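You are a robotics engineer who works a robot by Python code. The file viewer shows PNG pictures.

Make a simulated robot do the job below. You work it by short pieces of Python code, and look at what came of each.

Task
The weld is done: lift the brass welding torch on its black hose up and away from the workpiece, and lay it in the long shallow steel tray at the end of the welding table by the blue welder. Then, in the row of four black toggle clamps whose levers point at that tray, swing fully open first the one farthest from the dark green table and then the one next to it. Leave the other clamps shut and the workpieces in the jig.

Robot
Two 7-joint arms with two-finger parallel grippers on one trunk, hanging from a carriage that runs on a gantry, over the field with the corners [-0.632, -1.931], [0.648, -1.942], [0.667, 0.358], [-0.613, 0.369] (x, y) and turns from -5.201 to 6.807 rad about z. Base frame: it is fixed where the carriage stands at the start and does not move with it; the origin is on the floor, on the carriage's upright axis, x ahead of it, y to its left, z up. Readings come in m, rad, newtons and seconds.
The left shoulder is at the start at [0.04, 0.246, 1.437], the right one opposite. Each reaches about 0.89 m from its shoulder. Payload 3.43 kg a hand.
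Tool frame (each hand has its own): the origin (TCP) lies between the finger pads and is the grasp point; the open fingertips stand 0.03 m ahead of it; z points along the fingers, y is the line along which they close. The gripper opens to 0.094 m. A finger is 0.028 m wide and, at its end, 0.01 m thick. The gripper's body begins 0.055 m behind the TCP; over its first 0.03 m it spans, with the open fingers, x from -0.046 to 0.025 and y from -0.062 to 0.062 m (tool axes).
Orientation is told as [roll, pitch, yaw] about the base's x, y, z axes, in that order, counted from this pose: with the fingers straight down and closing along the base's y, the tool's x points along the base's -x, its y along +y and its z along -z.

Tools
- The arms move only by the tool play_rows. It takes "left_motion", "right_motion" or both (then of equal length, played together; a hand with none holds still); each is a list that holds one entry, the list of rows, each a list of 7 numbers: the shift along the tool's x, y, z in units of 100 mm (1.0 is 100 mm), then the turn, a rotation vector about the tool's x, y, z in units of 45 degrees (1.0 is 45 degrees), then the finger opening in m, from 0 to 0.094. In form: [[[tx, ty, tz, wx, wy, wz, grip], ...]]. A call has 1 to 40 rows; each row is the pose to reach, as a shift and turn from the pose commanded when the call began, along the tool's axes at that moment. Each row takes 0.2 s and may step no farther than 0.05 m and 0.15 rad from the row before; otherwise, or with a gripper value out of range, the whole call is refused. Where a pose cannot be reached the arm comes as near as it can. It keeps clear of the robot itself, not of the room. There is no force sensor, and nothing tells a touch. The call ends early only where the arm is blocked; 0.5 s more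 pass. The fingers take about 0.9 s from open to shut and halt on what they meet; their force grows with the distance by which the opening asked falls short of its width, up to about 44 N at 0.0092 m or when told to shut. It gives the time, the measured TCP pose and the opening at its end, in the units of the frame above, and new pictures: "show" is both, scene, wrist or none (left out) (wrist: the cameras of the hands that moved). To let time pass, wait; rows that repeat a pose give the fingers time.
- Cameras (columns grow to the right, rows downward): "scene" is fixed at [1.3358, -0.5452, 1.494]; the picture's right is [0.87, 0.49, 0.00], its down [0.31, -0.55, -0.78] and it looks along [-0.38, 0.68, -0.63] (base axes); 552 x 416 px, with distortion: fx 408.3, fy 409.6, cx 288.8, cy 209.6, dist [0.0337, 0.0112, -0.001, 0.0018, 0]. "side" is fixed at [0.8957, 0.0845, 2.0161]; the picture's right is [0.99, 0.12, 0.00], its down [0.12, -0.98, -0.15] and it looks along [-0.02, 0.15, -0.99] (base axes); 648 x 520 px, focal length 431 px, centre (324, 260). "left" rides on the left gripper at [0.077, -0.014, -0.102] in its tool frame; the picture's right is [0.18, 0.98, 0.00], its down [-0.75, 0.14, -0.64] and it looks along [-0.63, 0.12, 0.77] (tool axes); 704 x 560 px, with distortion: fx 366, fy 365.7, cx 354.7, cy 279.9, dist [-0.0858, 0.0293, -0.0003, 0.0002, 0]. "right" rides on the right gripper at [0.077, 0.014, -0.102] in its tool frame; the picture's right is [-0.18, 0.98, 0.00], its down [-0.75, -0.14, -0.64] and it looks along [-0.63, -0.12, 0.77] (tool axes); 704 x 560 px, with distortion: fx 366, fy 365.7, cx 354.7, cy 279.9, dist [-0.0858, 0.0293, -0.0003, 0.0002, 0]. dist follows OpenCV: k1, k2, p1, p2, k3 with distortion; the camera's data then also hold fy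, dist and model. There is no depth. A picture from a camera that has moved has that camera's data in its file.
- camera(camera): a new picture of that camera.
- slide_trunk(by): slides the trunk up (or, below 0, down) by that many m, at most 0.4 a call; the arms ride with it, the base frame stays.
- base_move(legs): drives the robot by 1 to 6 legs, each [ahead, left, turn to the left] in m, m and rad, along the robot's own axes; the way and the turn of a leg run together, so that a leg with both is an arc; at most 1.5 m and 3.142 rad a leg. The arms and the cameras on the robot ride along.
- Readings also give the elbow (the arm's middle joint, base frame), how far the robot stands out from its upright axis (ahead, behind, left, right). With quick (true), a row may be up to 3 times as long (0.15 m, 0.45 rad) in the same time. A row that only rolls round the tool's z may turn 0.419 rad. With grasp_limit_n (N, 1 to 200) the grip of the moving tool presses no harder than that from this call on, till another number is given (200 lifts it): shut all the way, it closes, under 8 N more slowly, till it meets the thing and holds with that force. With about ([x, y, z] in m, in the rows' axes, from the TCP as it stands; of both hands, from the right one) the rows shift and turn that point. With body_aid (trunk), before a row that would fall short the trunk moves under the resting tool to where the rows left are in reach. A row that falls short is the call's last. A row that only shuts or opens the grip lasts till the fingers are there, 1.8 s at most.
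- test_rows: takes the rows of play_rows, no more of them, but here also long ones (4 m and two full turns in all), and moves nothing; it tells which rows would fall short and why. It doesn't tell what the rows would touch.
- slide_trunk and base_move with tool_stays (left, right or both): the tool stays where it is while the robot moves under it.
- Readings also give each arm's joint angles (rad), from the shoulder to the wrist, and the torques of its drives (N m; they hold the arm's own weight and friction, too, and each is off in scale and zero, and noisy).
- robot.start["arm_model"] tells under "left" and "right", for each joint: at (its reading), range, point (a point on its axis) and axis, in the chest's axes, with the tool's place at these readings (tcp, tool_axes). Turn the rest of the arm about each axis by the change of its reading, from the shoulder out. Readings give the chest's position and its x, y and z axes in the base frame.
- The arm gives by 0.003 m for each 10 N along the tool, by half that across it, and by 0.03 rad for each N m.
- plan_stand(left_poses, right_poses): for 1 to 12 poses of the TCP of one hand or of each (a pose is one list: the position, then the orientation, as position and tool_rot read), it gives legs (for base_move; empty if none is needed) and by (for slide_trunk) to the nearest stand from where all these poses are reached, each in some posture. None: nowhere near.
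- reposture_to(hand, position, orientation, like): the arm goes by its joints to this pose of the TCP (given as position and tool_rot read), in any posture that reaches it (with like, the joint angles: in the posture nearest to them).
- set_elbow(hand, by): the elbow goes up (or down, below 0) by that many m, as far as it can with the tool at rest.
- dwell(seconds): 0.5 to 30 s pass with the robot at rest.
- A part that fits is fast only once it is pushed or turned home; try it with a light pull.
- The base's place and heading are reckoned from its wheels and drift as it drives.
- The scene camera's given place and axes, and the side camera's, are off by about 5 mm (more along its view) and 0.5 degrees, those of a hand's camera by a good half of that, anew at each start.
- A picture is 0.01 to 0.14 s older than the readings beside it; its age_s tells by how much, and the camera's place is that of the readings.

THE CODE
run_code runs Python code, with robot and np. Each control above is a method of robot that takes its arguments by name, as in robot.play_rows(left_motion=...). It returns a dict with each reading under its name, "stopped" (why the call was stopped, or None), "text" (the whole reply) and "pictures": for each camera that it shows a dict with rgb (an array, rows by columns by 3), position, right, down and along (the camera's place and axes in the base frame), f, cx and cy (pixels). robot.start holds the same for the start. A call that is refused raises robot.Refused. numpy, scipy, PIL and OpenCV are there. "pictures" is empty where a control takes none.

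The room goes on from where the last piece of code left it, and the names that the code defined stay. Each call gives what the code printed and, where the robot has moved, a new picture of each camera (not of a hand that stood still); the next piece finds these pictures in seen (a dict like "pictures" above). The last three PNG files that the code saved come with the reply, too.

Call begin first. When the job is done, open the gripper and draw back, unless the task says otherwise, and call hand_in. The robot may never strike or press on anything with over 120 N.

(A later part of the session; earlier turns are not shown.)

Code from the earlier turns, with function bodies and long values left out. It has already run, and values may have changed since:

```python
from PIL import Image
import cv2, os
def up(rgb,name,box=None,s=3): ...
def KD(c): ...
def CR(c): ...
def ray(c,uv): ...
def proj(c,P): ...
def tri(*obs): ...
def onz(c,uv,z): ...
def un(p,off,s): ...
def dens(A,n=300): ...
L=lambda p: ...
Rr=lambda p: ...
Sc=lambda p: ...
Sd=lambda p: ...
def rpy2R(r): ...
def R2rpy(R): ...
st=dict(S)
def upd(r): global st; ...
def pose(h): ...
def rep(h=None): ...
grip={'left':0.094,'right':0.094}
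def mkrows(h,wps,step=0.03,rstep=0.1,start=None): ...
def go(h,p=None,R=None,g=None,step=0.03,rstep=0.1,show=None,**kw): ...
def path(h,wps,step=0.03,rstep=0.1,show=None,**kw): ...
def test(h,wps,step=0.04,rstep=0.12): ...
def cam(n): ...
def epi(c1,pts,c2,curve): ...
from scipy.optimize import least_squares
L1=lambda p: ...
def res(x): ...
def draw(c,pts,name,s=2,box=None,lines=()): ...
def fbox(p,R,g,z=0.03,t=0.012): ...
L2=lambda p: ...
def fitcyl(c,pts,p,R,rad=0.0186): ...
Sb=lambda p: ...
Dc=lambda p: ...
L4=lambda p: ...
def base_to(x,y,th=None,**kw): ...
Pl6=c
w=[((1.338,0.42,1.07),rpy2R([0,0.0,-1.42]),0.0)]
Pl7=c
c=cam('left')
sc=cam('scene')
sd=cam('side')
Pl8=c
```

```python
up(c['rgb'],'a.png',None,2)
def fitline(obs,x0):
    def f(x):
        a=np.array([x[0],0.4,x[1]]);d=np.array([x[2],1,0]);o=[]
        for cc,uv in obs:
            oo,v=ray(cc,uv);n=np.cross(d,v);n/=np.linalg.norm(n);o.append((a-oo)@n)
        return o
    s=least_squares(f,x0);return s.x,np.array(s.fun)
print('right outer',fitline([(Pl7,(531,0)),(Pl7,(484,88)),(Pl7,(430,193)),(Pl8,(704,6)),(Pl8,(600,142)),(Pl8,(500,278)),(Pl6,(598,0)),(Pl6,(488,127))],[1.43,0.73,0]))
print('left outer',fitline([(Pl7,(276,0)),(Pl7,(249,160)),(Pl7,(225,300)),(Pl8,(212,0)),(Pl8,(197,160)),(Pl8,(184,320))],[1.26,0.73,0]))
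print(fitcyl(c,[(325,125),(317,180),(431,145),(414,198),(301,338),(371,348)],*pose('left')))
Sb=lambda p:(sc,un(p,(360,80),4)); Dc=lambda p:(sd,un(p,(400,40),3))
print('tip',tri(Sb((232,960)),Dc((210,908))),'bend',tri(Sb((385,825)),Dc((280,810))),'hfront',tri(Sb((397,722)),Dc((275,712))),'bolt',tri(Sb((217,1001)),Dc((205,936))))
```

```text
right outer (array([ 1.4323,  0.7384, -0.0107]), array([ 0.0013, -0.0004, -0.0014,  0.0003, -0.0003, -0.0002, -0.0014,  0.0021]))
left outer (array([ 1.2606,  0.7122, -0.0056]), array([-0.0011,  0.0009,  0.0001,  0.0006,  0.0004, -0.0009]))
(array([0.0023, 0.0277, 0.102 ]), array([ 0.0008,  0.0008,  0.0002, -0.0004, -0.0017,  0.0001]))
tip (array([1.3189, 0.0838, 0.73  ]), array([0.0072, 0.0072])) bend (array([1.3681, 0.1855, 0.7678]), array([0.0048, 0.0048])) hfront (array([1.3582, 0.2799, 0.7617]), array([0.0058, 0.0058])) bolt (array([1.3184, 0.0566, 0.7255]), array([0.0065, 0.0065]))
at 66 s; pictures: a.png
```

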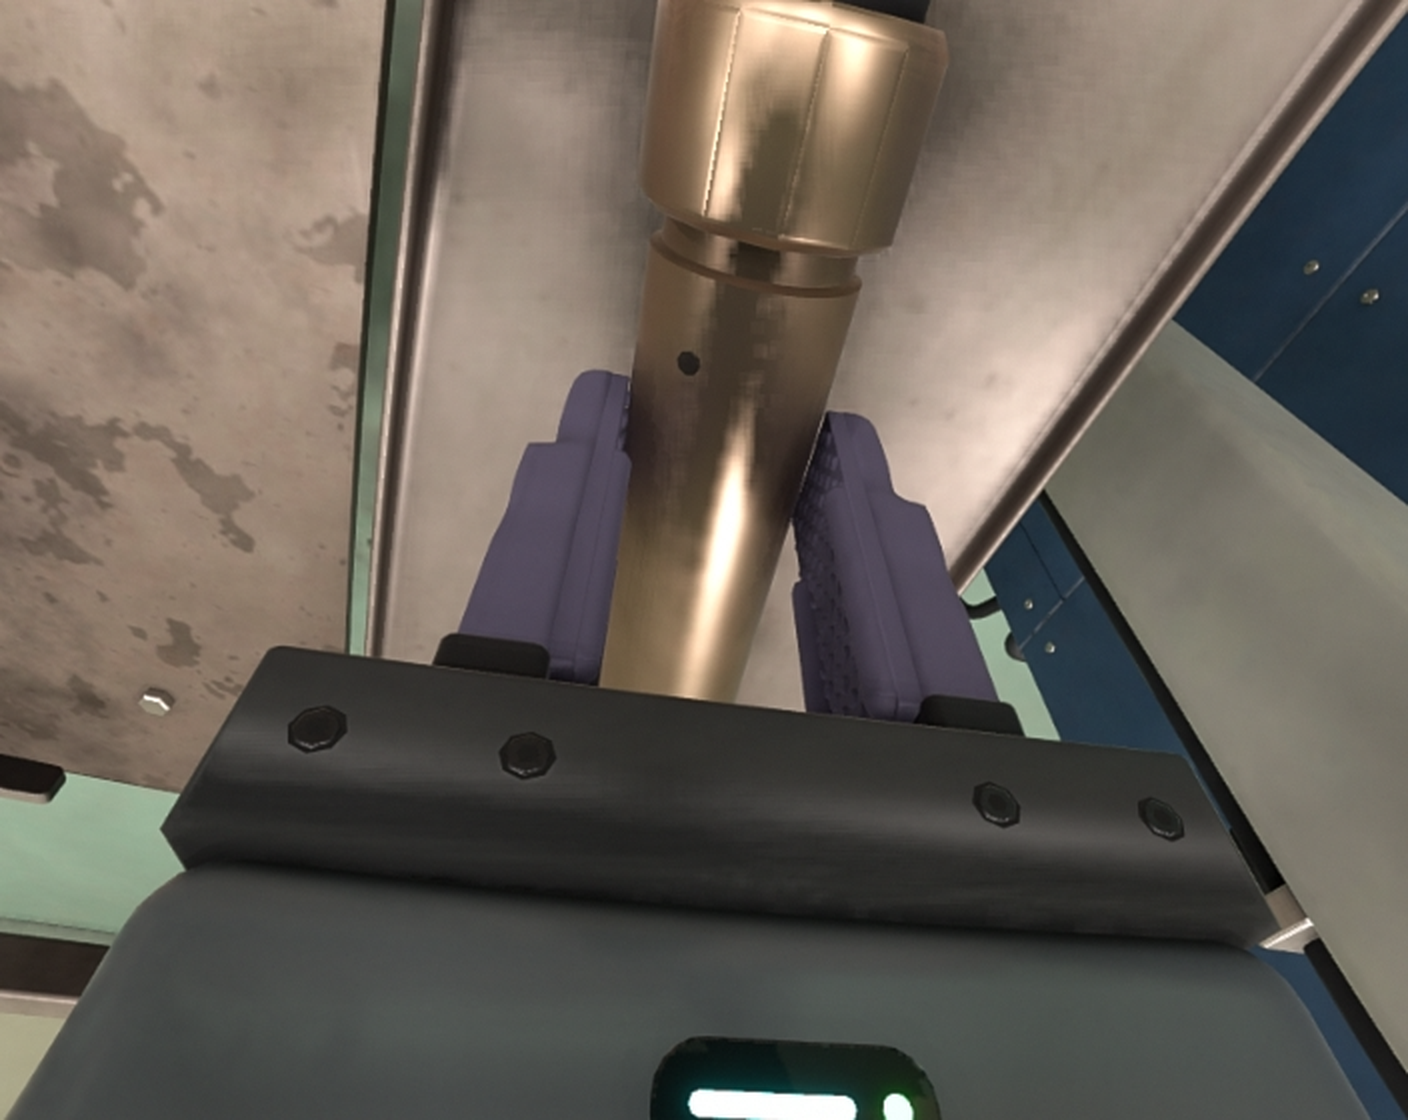

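```python
p,R=pose('left')
for z in (0.778,0.770,0.764):
    r=go('left',(1.343,0.422,z),rpy2R([0,0,-1.42]),step=0.005,show='wrist');rep('left')
    if st['left_joint torques'][3]<9.0: break
sc=cam('scene');up(sc['rgb'],'b.png',(360,80,552,380),4)
```

```text
left [1.3447 0.4231 0.7824] [-0.006  0.003 -1.419] open 0.038 q [ 0.417  0.539  0.735  0.808 -0.672 -1.452 -1.14 ] elb [1.0155 0.3315 1.0416] tau [14.59 16.75  1.61 10.33 -0.21  0.61 -0.42]
t 66.5 base [0.6549, 0.0296, -0.49] chest [0.6549, 0.0296, 1.2874]
left [1.3447 0.4236 0.7825] [-0.012  0.006 -1.419] open 0.0383 q [ 0.421  0.541  0.726  0.799 -0.668 -1.452 -1.14 ] elb [1.0161 0.3355 1.0445] tau [ 6.63 11.85  1.13  3.12  0.61  1.77 -0.44]
t 67.5 base [0.6549, 0.0296, -0.49] chest [0.655, 0.0302, 1.2878]
at 67 s; pictures: scene, left, side, b.png
```

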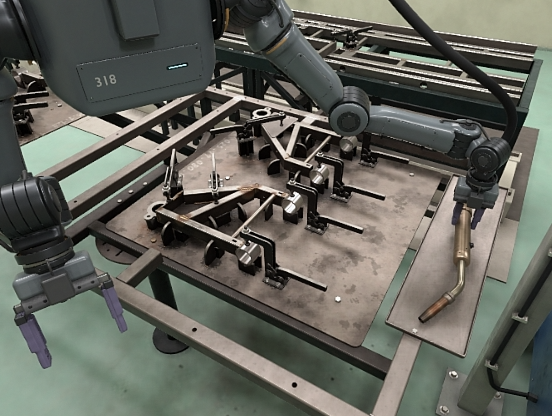

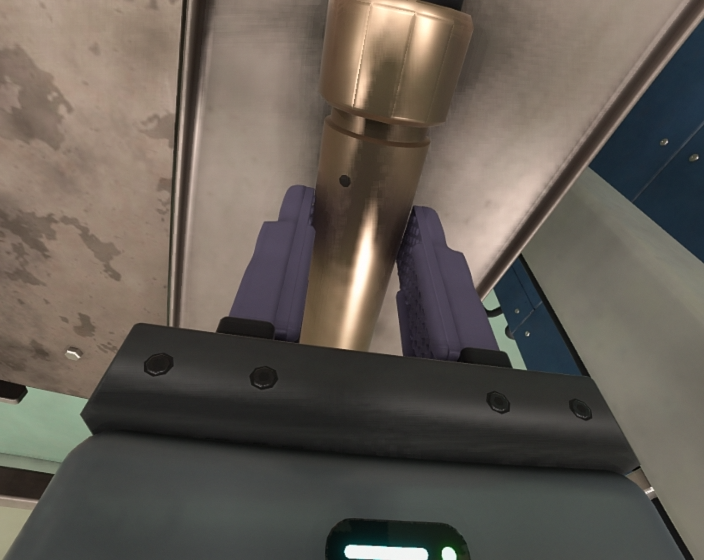

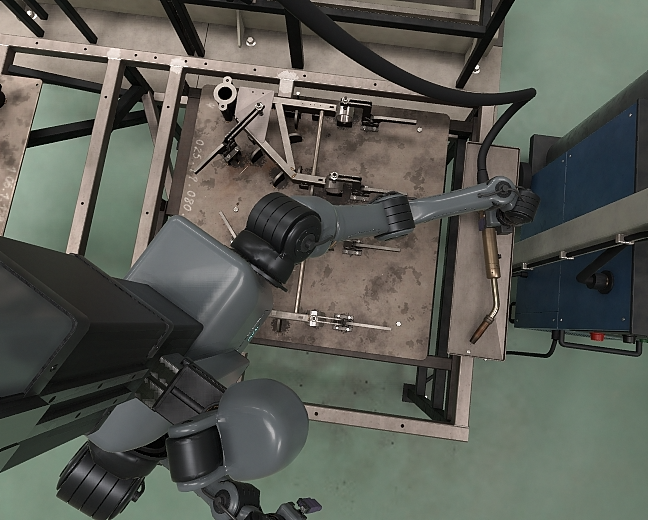

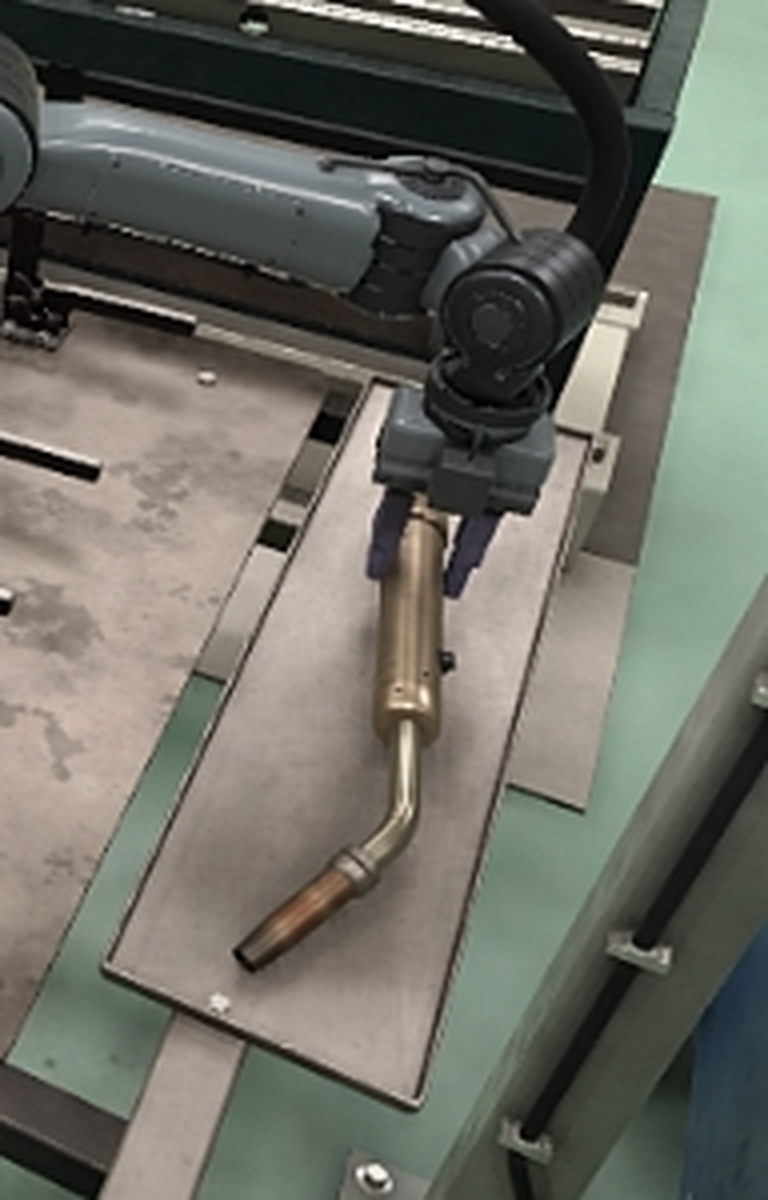

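```python
def rel(h,rows,**kw):
    grip[h]=rows[-1][6]
    return upd(robot.play_rows(**{h+'_motion':[[[float(x) for x in r] for r in rows]]},**kw))
r=rel('left',[[0,0,-0.03,0,0,0,0],[0,0,-0.06,0,0,0,0]]);rep('left')
r=rel('left',[[0,0,0,0,0,0,g] for g in (0.030,0.034,0.038,0.042,0.046,0.050,0.056,0.062)],show='wrist');rep('left')
sc=cam('scene');up(sc['rgb'],'b.png',(360,80,552,380),4)
```

```text
left [1.3456 0.4227 0.7812] [ 0.     0.004 -1.421] open 0.0382 q [ 0.41   0.536  0.737  0.819 -0.677 -1.449 -1.134] elb [1.0168 0.3379 1.0397] tau [ 9.83 12.96  1.53  6.6  -0.05  0.77 -0.42]
t 68.0 base [0.655, 0.0297, -0.49] chest [0.655, 0.0302, 1.2873]
left [1.341  0.4214 0.7704] [-0.004 -0.007 -1.421] open 0.0616 q [ 0.403  0.534  0.733  0.796 -0.674 -1.421 -1.141] elb [1.0115 0.34   1.0381] tau [13.45 14.37  1.74  8.48  0.01  0.06  0.07]
t 71.7 base [0.6549, 0.0297, -0.49] chest [0.6545, 0.0303, 1.2876]
at 72 s; pictures: scene, left, side, b.png
```

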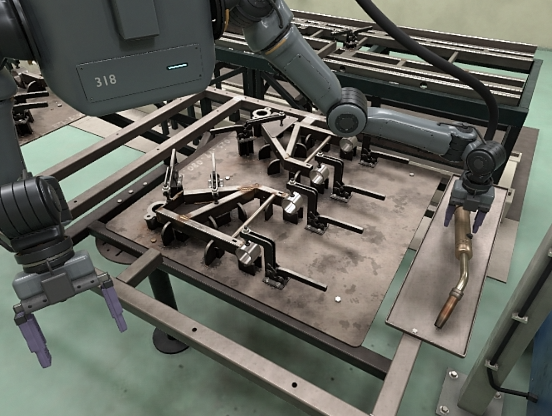

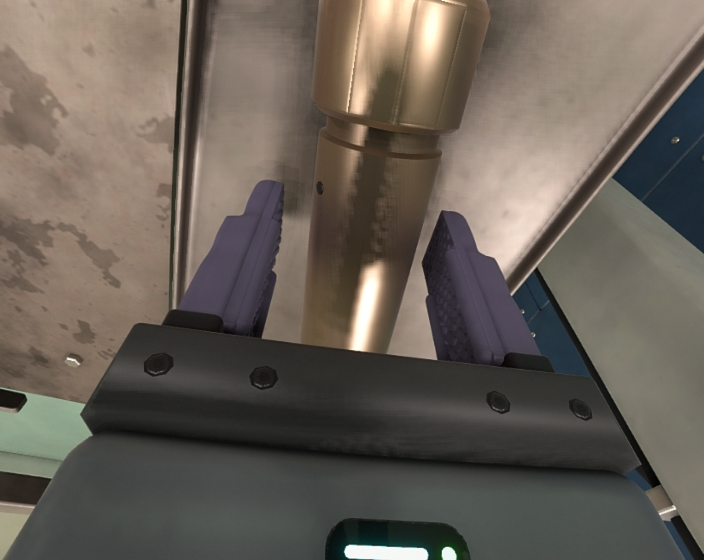

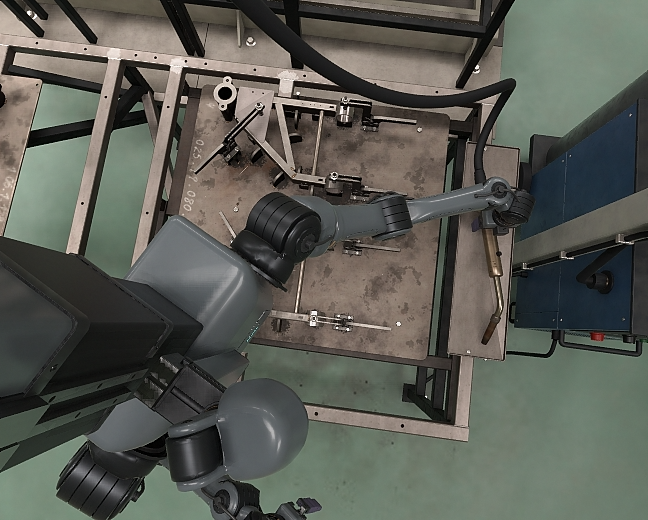

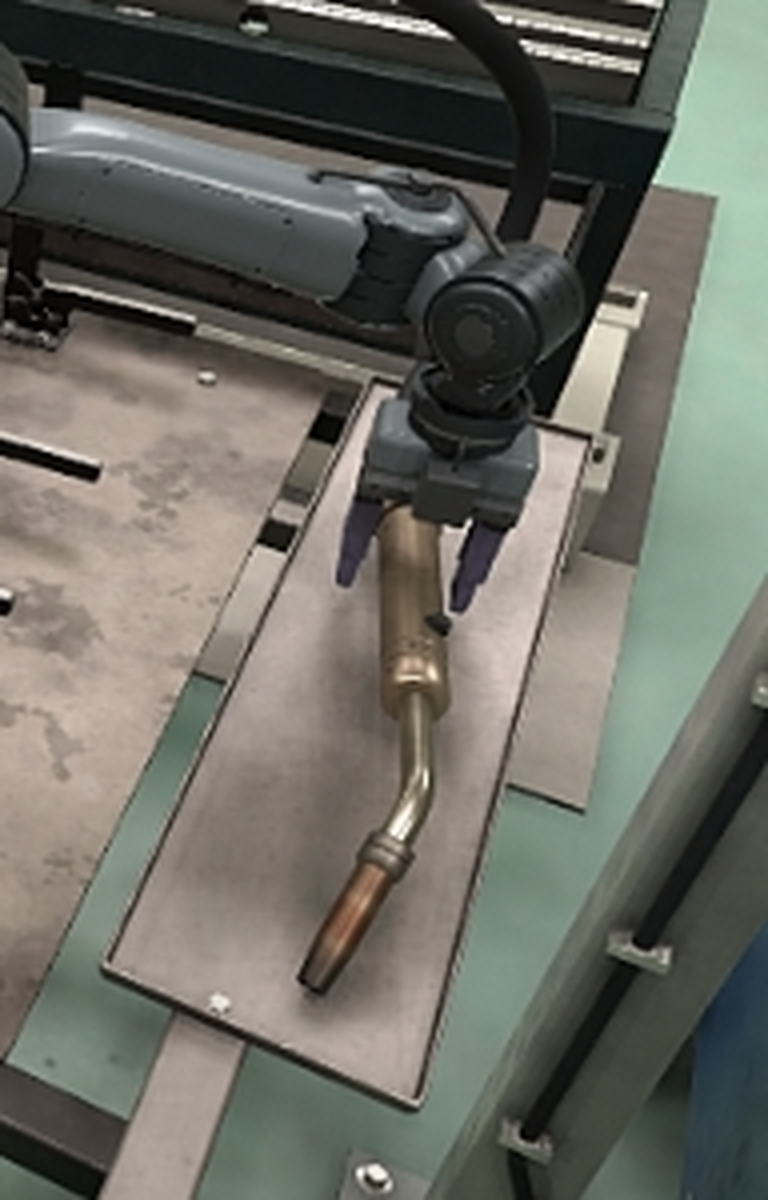

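```python
ims=[]
for i in range(3):
    r=upd(robot.dwell(seconds=3))
    c=cam('left');sc=cam('scene')
    ims.append(np.vstack([c['rgb'][0:380,180:540],cv2.resize(sc['rgb'][130:370,372:522],None,fx=2.4,fy=2.4,interpolation=cv2.INTER_CUBIC)]))
Image.fromarray(np.hstack(ims)).save('a.png');rep('left')
```

```text
left [1.3403 0.4223 0.7698] [-0.002 -0.007 -1.421] open 0.0616 q [ 0.403  0.534  0.733  0.794 -0.672 -1.421 -1.141] elb [1.0115 0.34   1.0381] tau [13.27 14.52  1.48  8.51  0.04  0.05  0.08]
t 80.7 base [0.6549, 0.0297, -0.49] chest [0.6547, 0.0304, 1.2876]
at 81 s; pictures: scene, side, a.png
```

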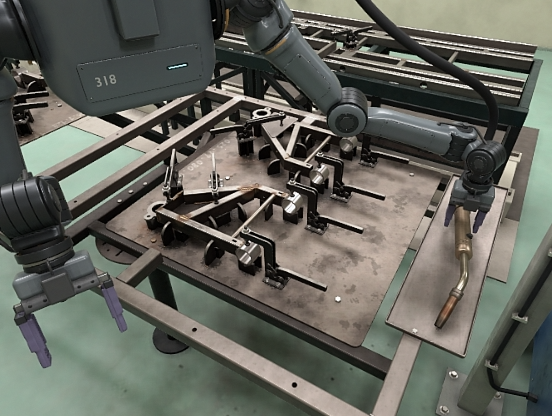

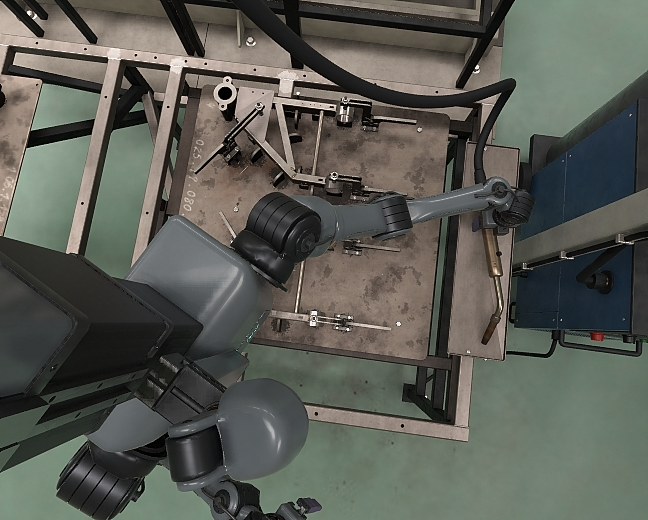

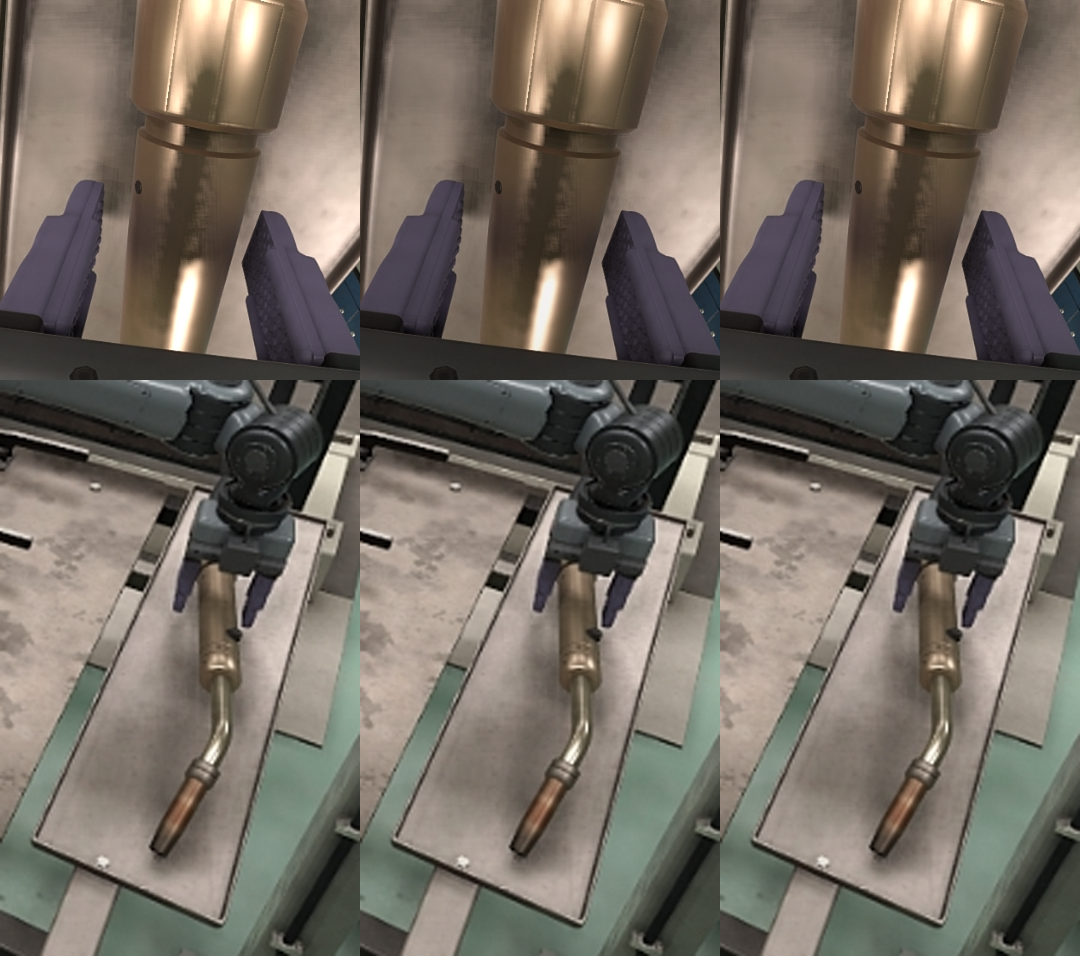

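```python
r=go('left',(1.340,0.41,0.86),rpy2R([0,0,-1.42]),g=0.07,step=0.015);
r=go('left',(1.30,0.33,0.93),rpy2R([0,0,-1.0]),g=0.07,step=0.02,show='wrist');rep('left')
Pl9=r['pictures']['left']
sc=cam('scene');sd=cam('side')
up(sc['rgb'],'b.png',(360,80,552,380),4)
up(sd['rgb'],'c.png',(400,40,620,380),3)
```

```text
left [1.3023 0.3342 0.9246] [ 0.002  0.004 -1.023] open 0.0698 q [ 0.337  0.255  0.67   1.592 -0.054 -2.011 -1.196] elb [0.9709 0.2588 0.9926] tau [14.29  9.87  0.54  8.21 -0.04 -0.03  0.05]
t 84.1 base [0.6549, 0.0297, -0.49] chest [0.657, 0.0303, 1.2852]
at 84 s; pictures: scene, left, side, b.png, c.png
```

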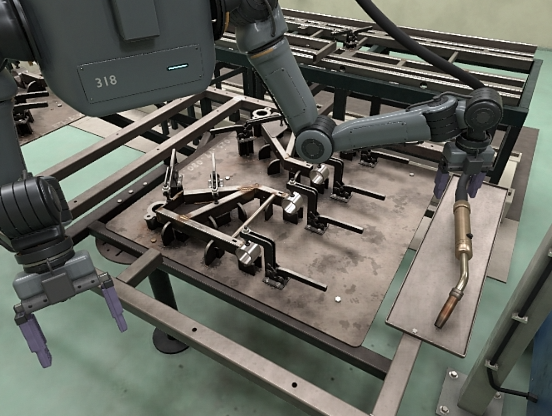

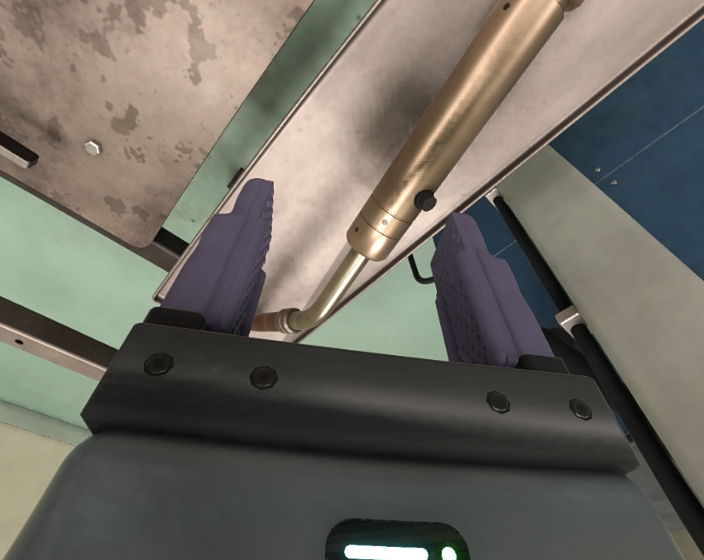

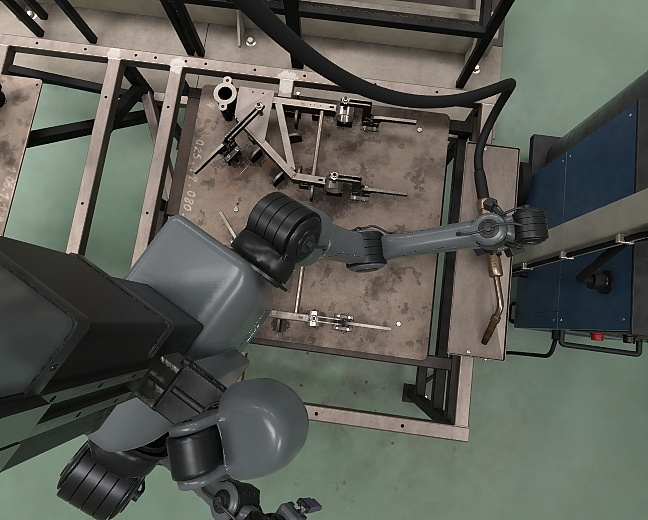

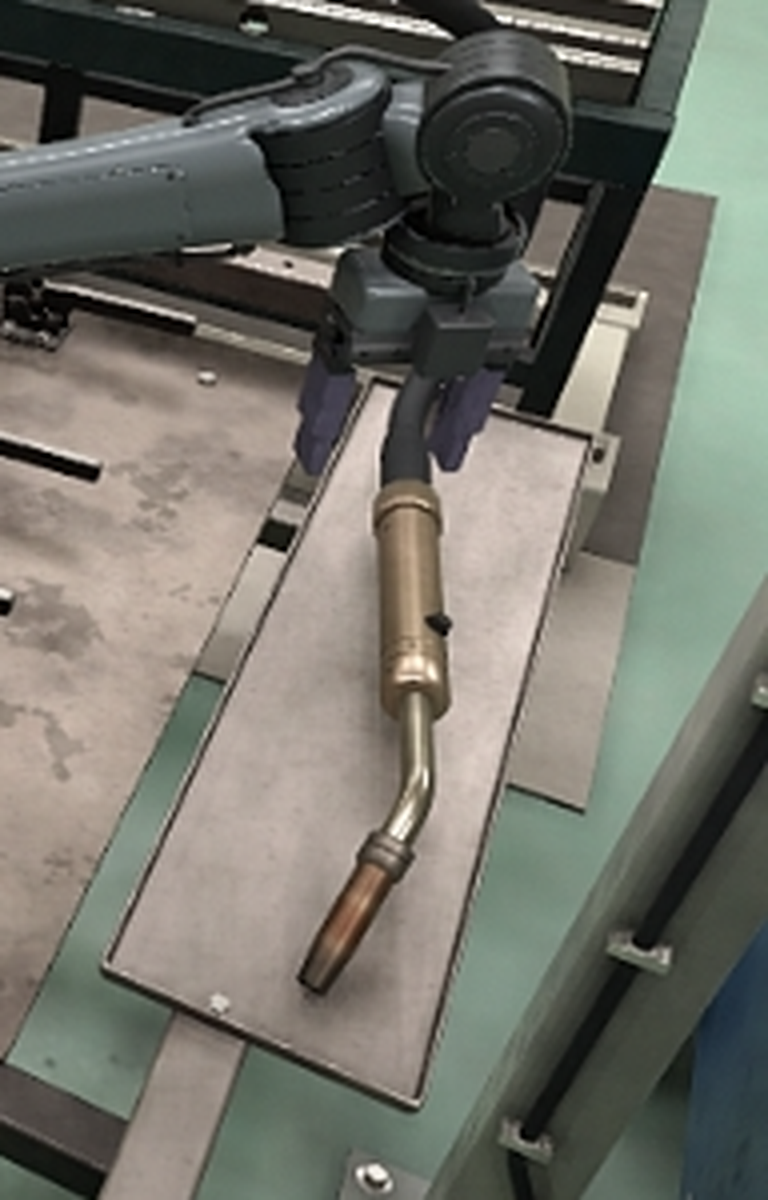

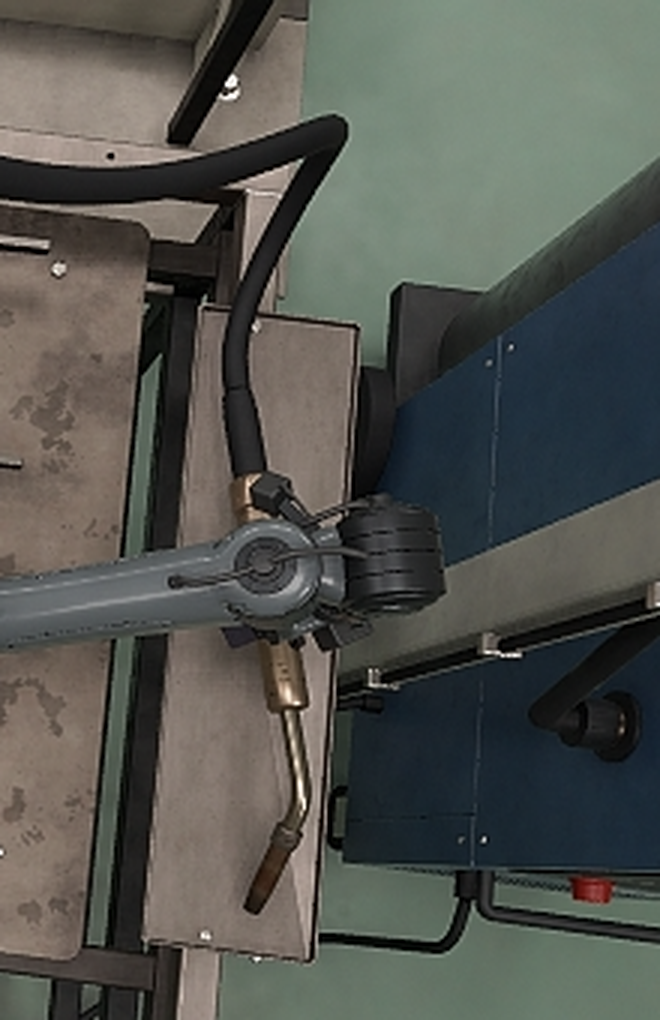

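```python
Sb=lambda p:(sc,un(p,(360,80),4)); Dc=lambda p:(sd,un(p,(400,40),3))
for n,a,b in[('tip',(313,985),(253,910)),('ring',(385,855),(287,835)),('bend',(420,790),(301,795)),('hfront',(417,695),(288,705)),('collar end',(407,492),(249,478)),('relief end',(404,425),(237,390)),('bolt',(217,1001),(205,936))]:
    print(n,*tri(Sb(a),Dc(b)))
print('hfront',tri((Pl9,(362,249)),Sb((417,695))),tri((Pl9,(362,249)),Dc((288,705))))
epi(sc,[un(p,(360,80),4) for p in[(415,385),(470,10)]],sd,[un(p,(400,40),3) for p in[(237,390),(238,335),(265,260),(330,130),(200,175),(0,175)]])
```

```text
tip [1.3608 0.0876 0.7317] [0.0064 0.0064]
ring [1.3739 0.1619 0.7702] [0.0063 0.0063]
bend [1.3788 0.2004 0.7888] [0.0048 0.0048]
hfront [1.3629 0.2851 0.7826] [0.0052 0.0052]
collar end [1.3157 0.5104 0.767 ] [0.0048 0.0048]
relief end [1.2975 0.6016 0.7627] [0.006 0.006]
bolt [1.3184 0.0566 0.7255] [0.0065 0.0065]
hfront (array([1.362 , 0.2748, 0.7904]), array([0.0043, 0.0043])) (array([1.3589, 0.2831, 0.8064]), array([0.0002, 0.0002]))
(463.375, 175.875) [1.2911 0.5955 0.7991] 0.0001
(477.125, 82.125) [1.2469 0.6572 1.0538] 0.0001
at 84 s; pictures: none, as the robot has not moved
```

```python
r=upd(robot.slide_trunk(by=0.06))
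w=[((1.19,0.42,0.86),rpy2R([0,-0.65,0.0]),0.094)]
test('left',w)
r=path('left',w,step=0.025,rstep=0.08,show='wrist');rep('left')
Pl10=r['pictures']['left'];up(Pl10['rgb'],'a.png',(0,0,704,400),2)
```

```text
every row is in reach
left [1.1901 0.4185 0.8616] [ 0.    -0.651  0.003] open 0.0937 q [ 0.757 -0.241  1.904  1.864 -0.058 -1.307 -1.447] elb [0.981  0.0774 1.0961] tau [11.06  3.53 -6.22  7.12 -0.84  0.13  0.11]
t 88.9 base [0.6549, 0.0296, -0.49] chest [0.6563, 0.0299, 1.3462]
at 89 s; pictures: scene, right, left, side, a.png
```

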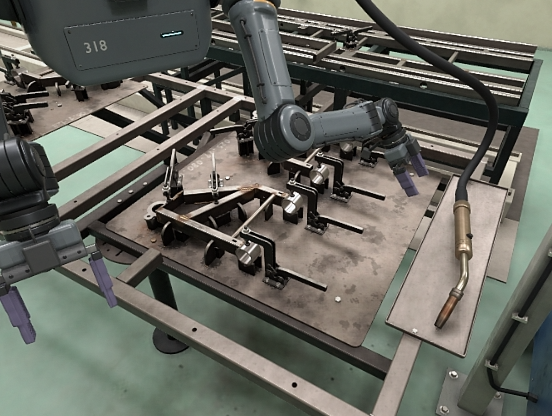

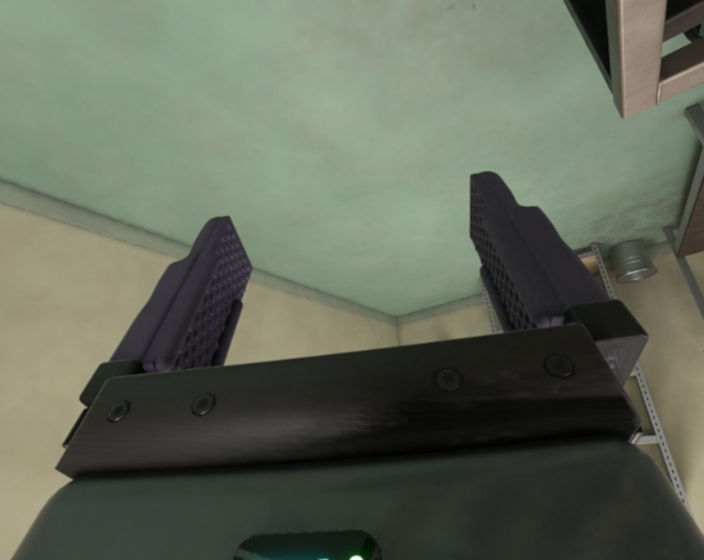

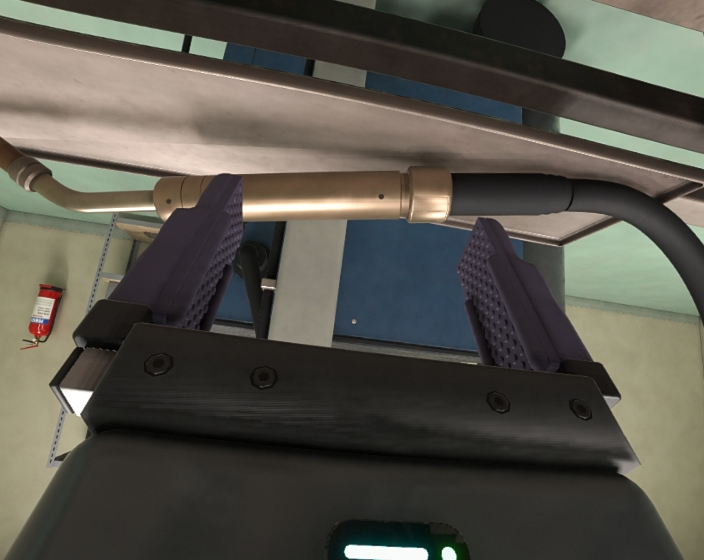

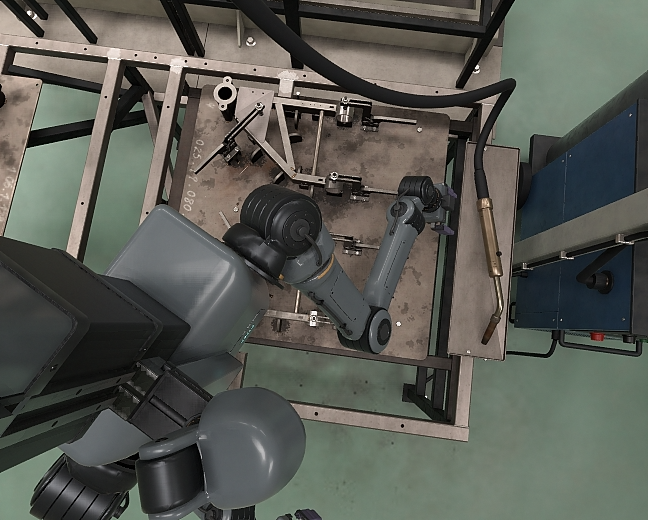

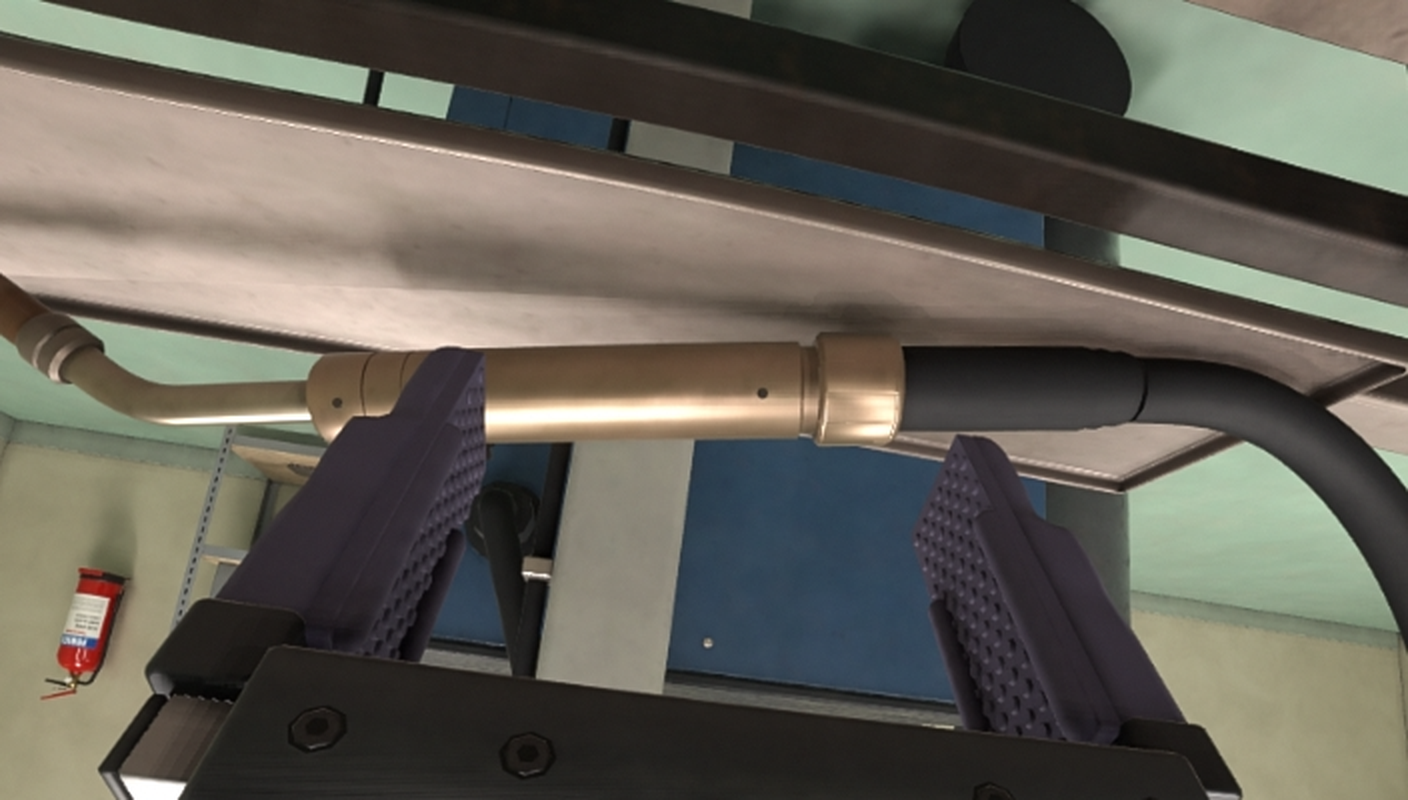

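```python
print('rear screw',tri((Pl9,(506,6)),(Pl10,(381,196.3))))
print('front screw',tri((Pl9,(357,229)),(Pl10,(168,201))))
def fitcyl2(obs,x0,rad=0.0186,y0=0.4):
    def f(x):
        a=np.array([x[0],y0,x[1]]);d=np.array([x[2],-1,x[3]]);o=[]
        for cc,uv in obs:
            oo,v=ray(cc,uv);n=np.cross(d,v);n/=np.linalg.norm(n);o.append(abs((a-oo)@n)-rad)
        return o
    s=least_squares(f,x0);return s.x,np.array(s.fun)
ob=[(Pl10,un(p,(0,0),2)) for p in[(500,348),(790,342),(500,443),(790,437)]]+[(Pl9,p) for p in[(376,186),(438,94),(497,3),(445,176),(500,100),(560,17)]]
x,f=fitcyl2(ob,[1.345,0.77,0.2,0.1]);print(x,f)
ta=np.array([x[0],0.4,x[1]]);td=np.array([x[2],-1,x[3]]);td/=np.linalg.norm(td)
draw(Pl9,[tri((Pl9,(506,6)),(Pl10,(381,196.3)))[0]],'a.png',2,lines=[[ta-0.08*td,ta,ta+0.13*td]])
print('rim',fitline([(Pl10,un(p,(0,0),2)) for p in[(100,82),(700,200),(1300,335)]]+[(Pl9,p) for p in[(385,0),(270,140),(160,292)]],[1.26,0.73,0]))
```

```text
rear screw (array([1.3218, 0.4486, 0.7686]), array([0.0003, 0.0003]))
front screw (array([1.3523, 0.2842, 0.7876]), array([0.0006, 0.0006]))
[1.3474 0.7655 0.1882 0.1182] [ 0.0008  0.0004  0.0007  0.0005  0.0004 -0.0007 -0.0002  0.0002 -0.0001 -0.0005]
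rim (array([1.2697, 0.7292, 0.0063]), array([-0.0008,  0.0009, -0.0001,  0.0008, -0.0016,  0.0008]))
at 89 s; pictures: a.png
```

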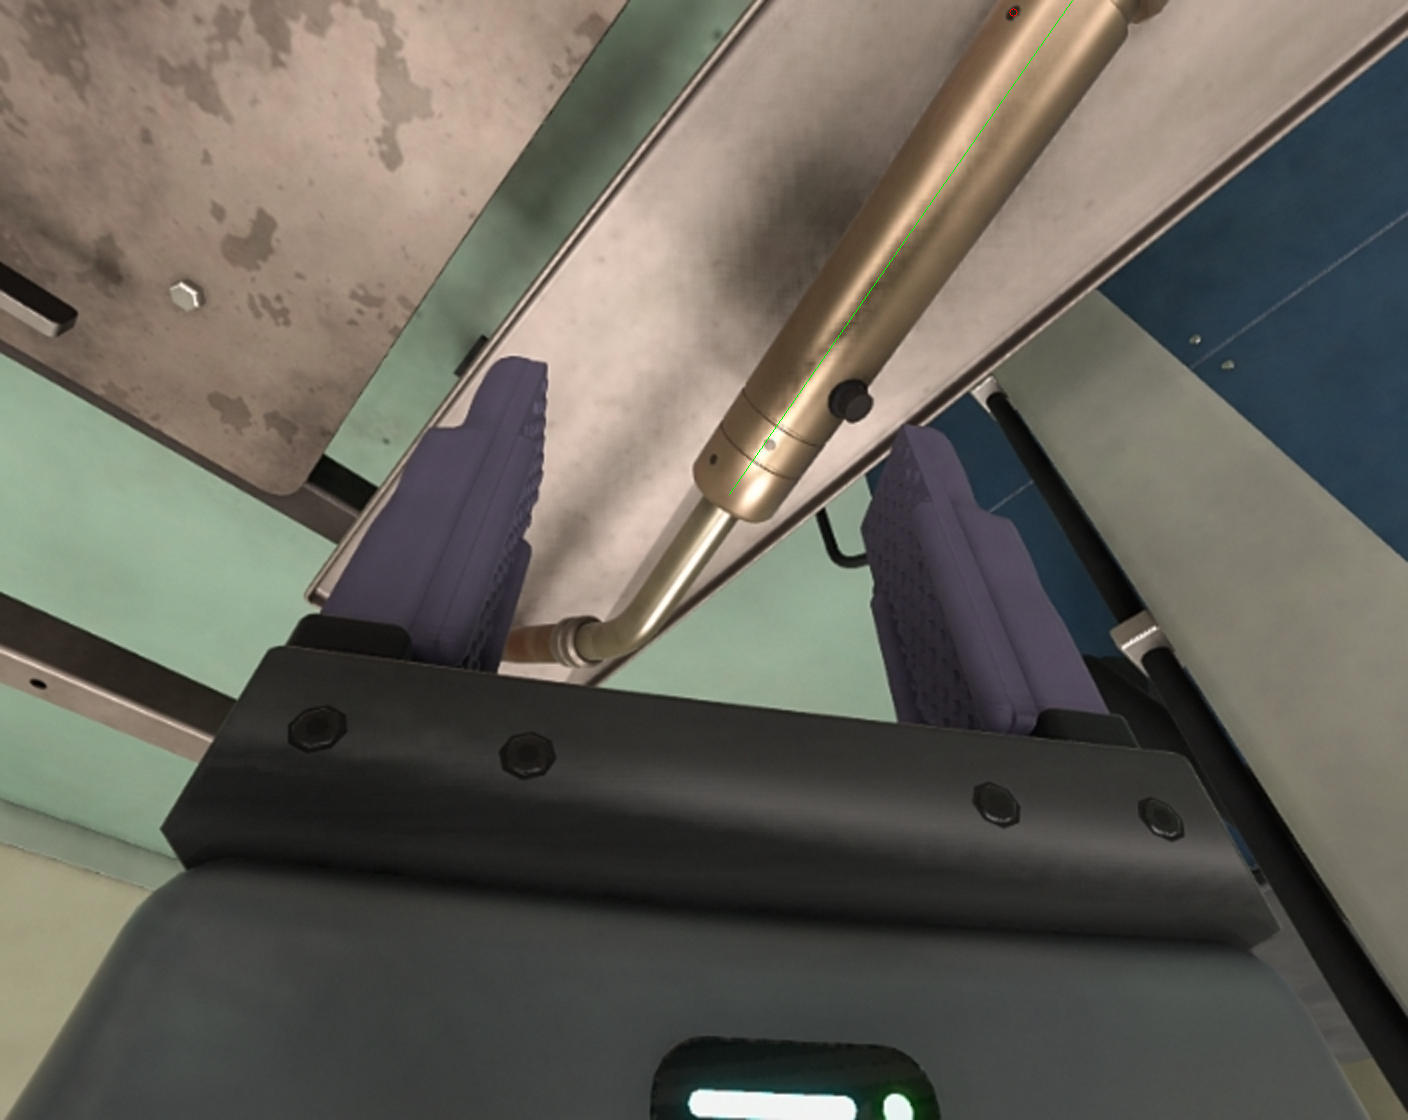

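```python
r=upd(robot.base_move(legs=[[0,0,-0.3]],tool_stays='left'))
r=base_to(0.655,0.10,tool_stays='left');rep()
Rr0=rpy2R([-0.35,-0.116,-1.385])
g2=ta-0.010*Rr0[:,2]
w=[((1.27,0.41,0.90),rpy2R([0,-0.3,-0.6]),0.07),(g2-0.075*Rr0[:,2],Rr0,0.07)]
test('left',w+[(g2,Rr0,0.07),(g2+[0,0,0.03],Rr0,0.07),(g2+[0,0,0.03],rpy2R([0.7,-0.116,-1.72]),0.07)])
```

```text
left [1.1872 0.4179 0.8615] [-0.003 -0.654  0.004] open 0.0937 q [ 0.932 -0.01   2.365  1.998 -0.241 -1.372 -1.536] elb [1.0574 0.0762 1.1253] tau [ 8.88  4.58 -5.66  6.36 -0.82  0.01  0.08]
right [ 0.7622 -0.3586  1.0297] [ 0.    -0.498 -0.787] open 0.0939 q [-0.197  0.162 -0.124  2.412  0.323 -1.71  -0.12 ] elb [ 0.4497 -0.1102  1.0129] tau [ 7.07  2.06  0.7   8.19 -0.14  0.35  0.2 ]
t 94.1 base [0.6599, 0.1019, -0.791] chest [0.6583, 0.1018, 1.3458]
every row is in reach
at 94 s; pictures: scene, right, side
```

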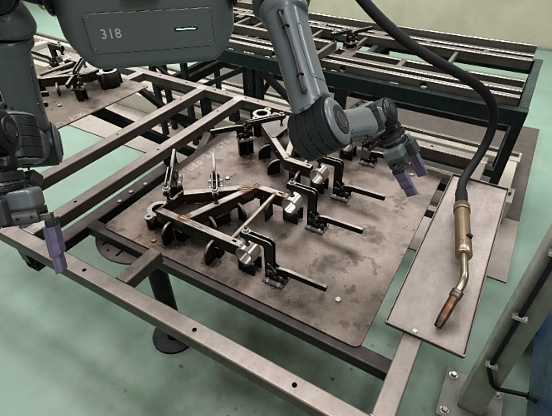

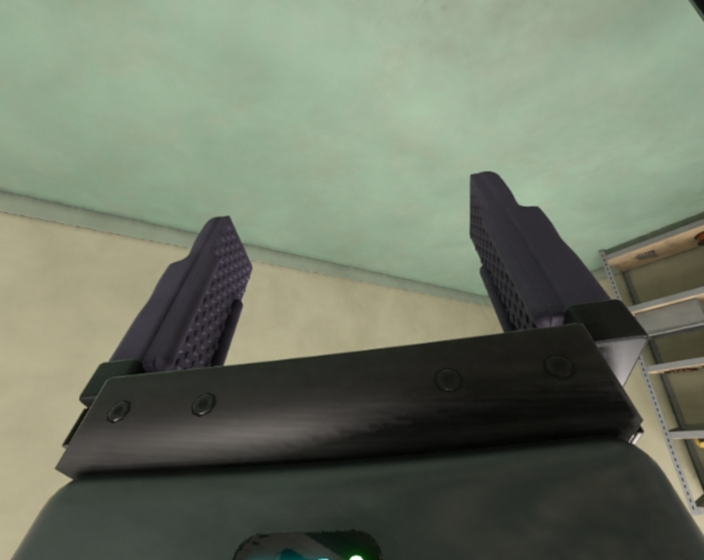

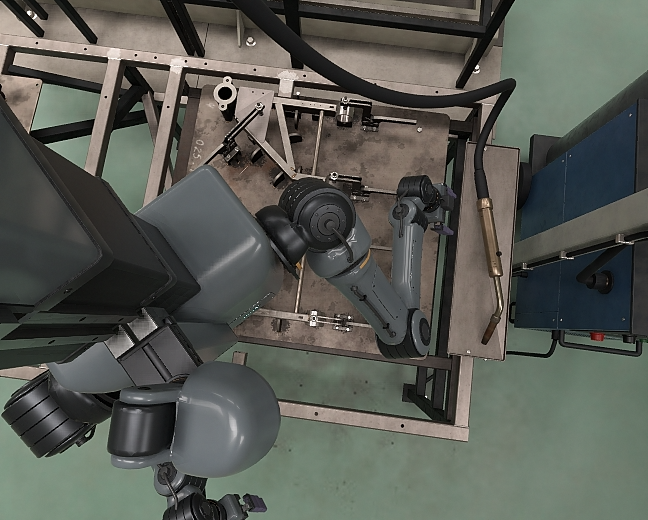

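```python
print('clip',tri((Pl9,(568,318)),(Pl10,(268,284))),tri((Pl9,(492,195)),(Pl10,(268,284))))
w=[((1.27,0.41,0.90),rpy2R([0,-0.3,-0.6]),0.07),(g2+[0.005,0,0.08],rpy2R([-0.1,-0.116,-1.385]),0.07)]
r=path('left',w,step=0.02,rstep=0.08,show='wrist');rep('left')
Pl11=r['pictures']['left']
draw(Pl11,[ta,[1.3218,0.4486,0.7686],[1.3523,0.2842,0.7876]],'a.png',2,lines=[[ta-0.08*td,ta,ta+0.13*td]])
```

```text
clip (array([1.5448, 0.3516, 0.8067]), array([0., 0.])) (array([1.3718, 0.3737, 0.8393]), array([0.0029, 0.0029]))
left [1.3558 0.4021 0.8548] [-0.1   -0.117 -1.382] open 0.0697 q [ 0.283  0.396  1.241  1.134 -0.372 -1.737 -1.484] elb [1.0393 0.2941 1.0585] tau [ 9.15 16.05 -0.91  8.35 -0.1  -0.08  0.04]
t 98.6 base [0.6599, 0.102, -0.791] chest [0.6582, 0.1017, 1.3458]
at 99 s; pictures: scene, left, side, a.png
```

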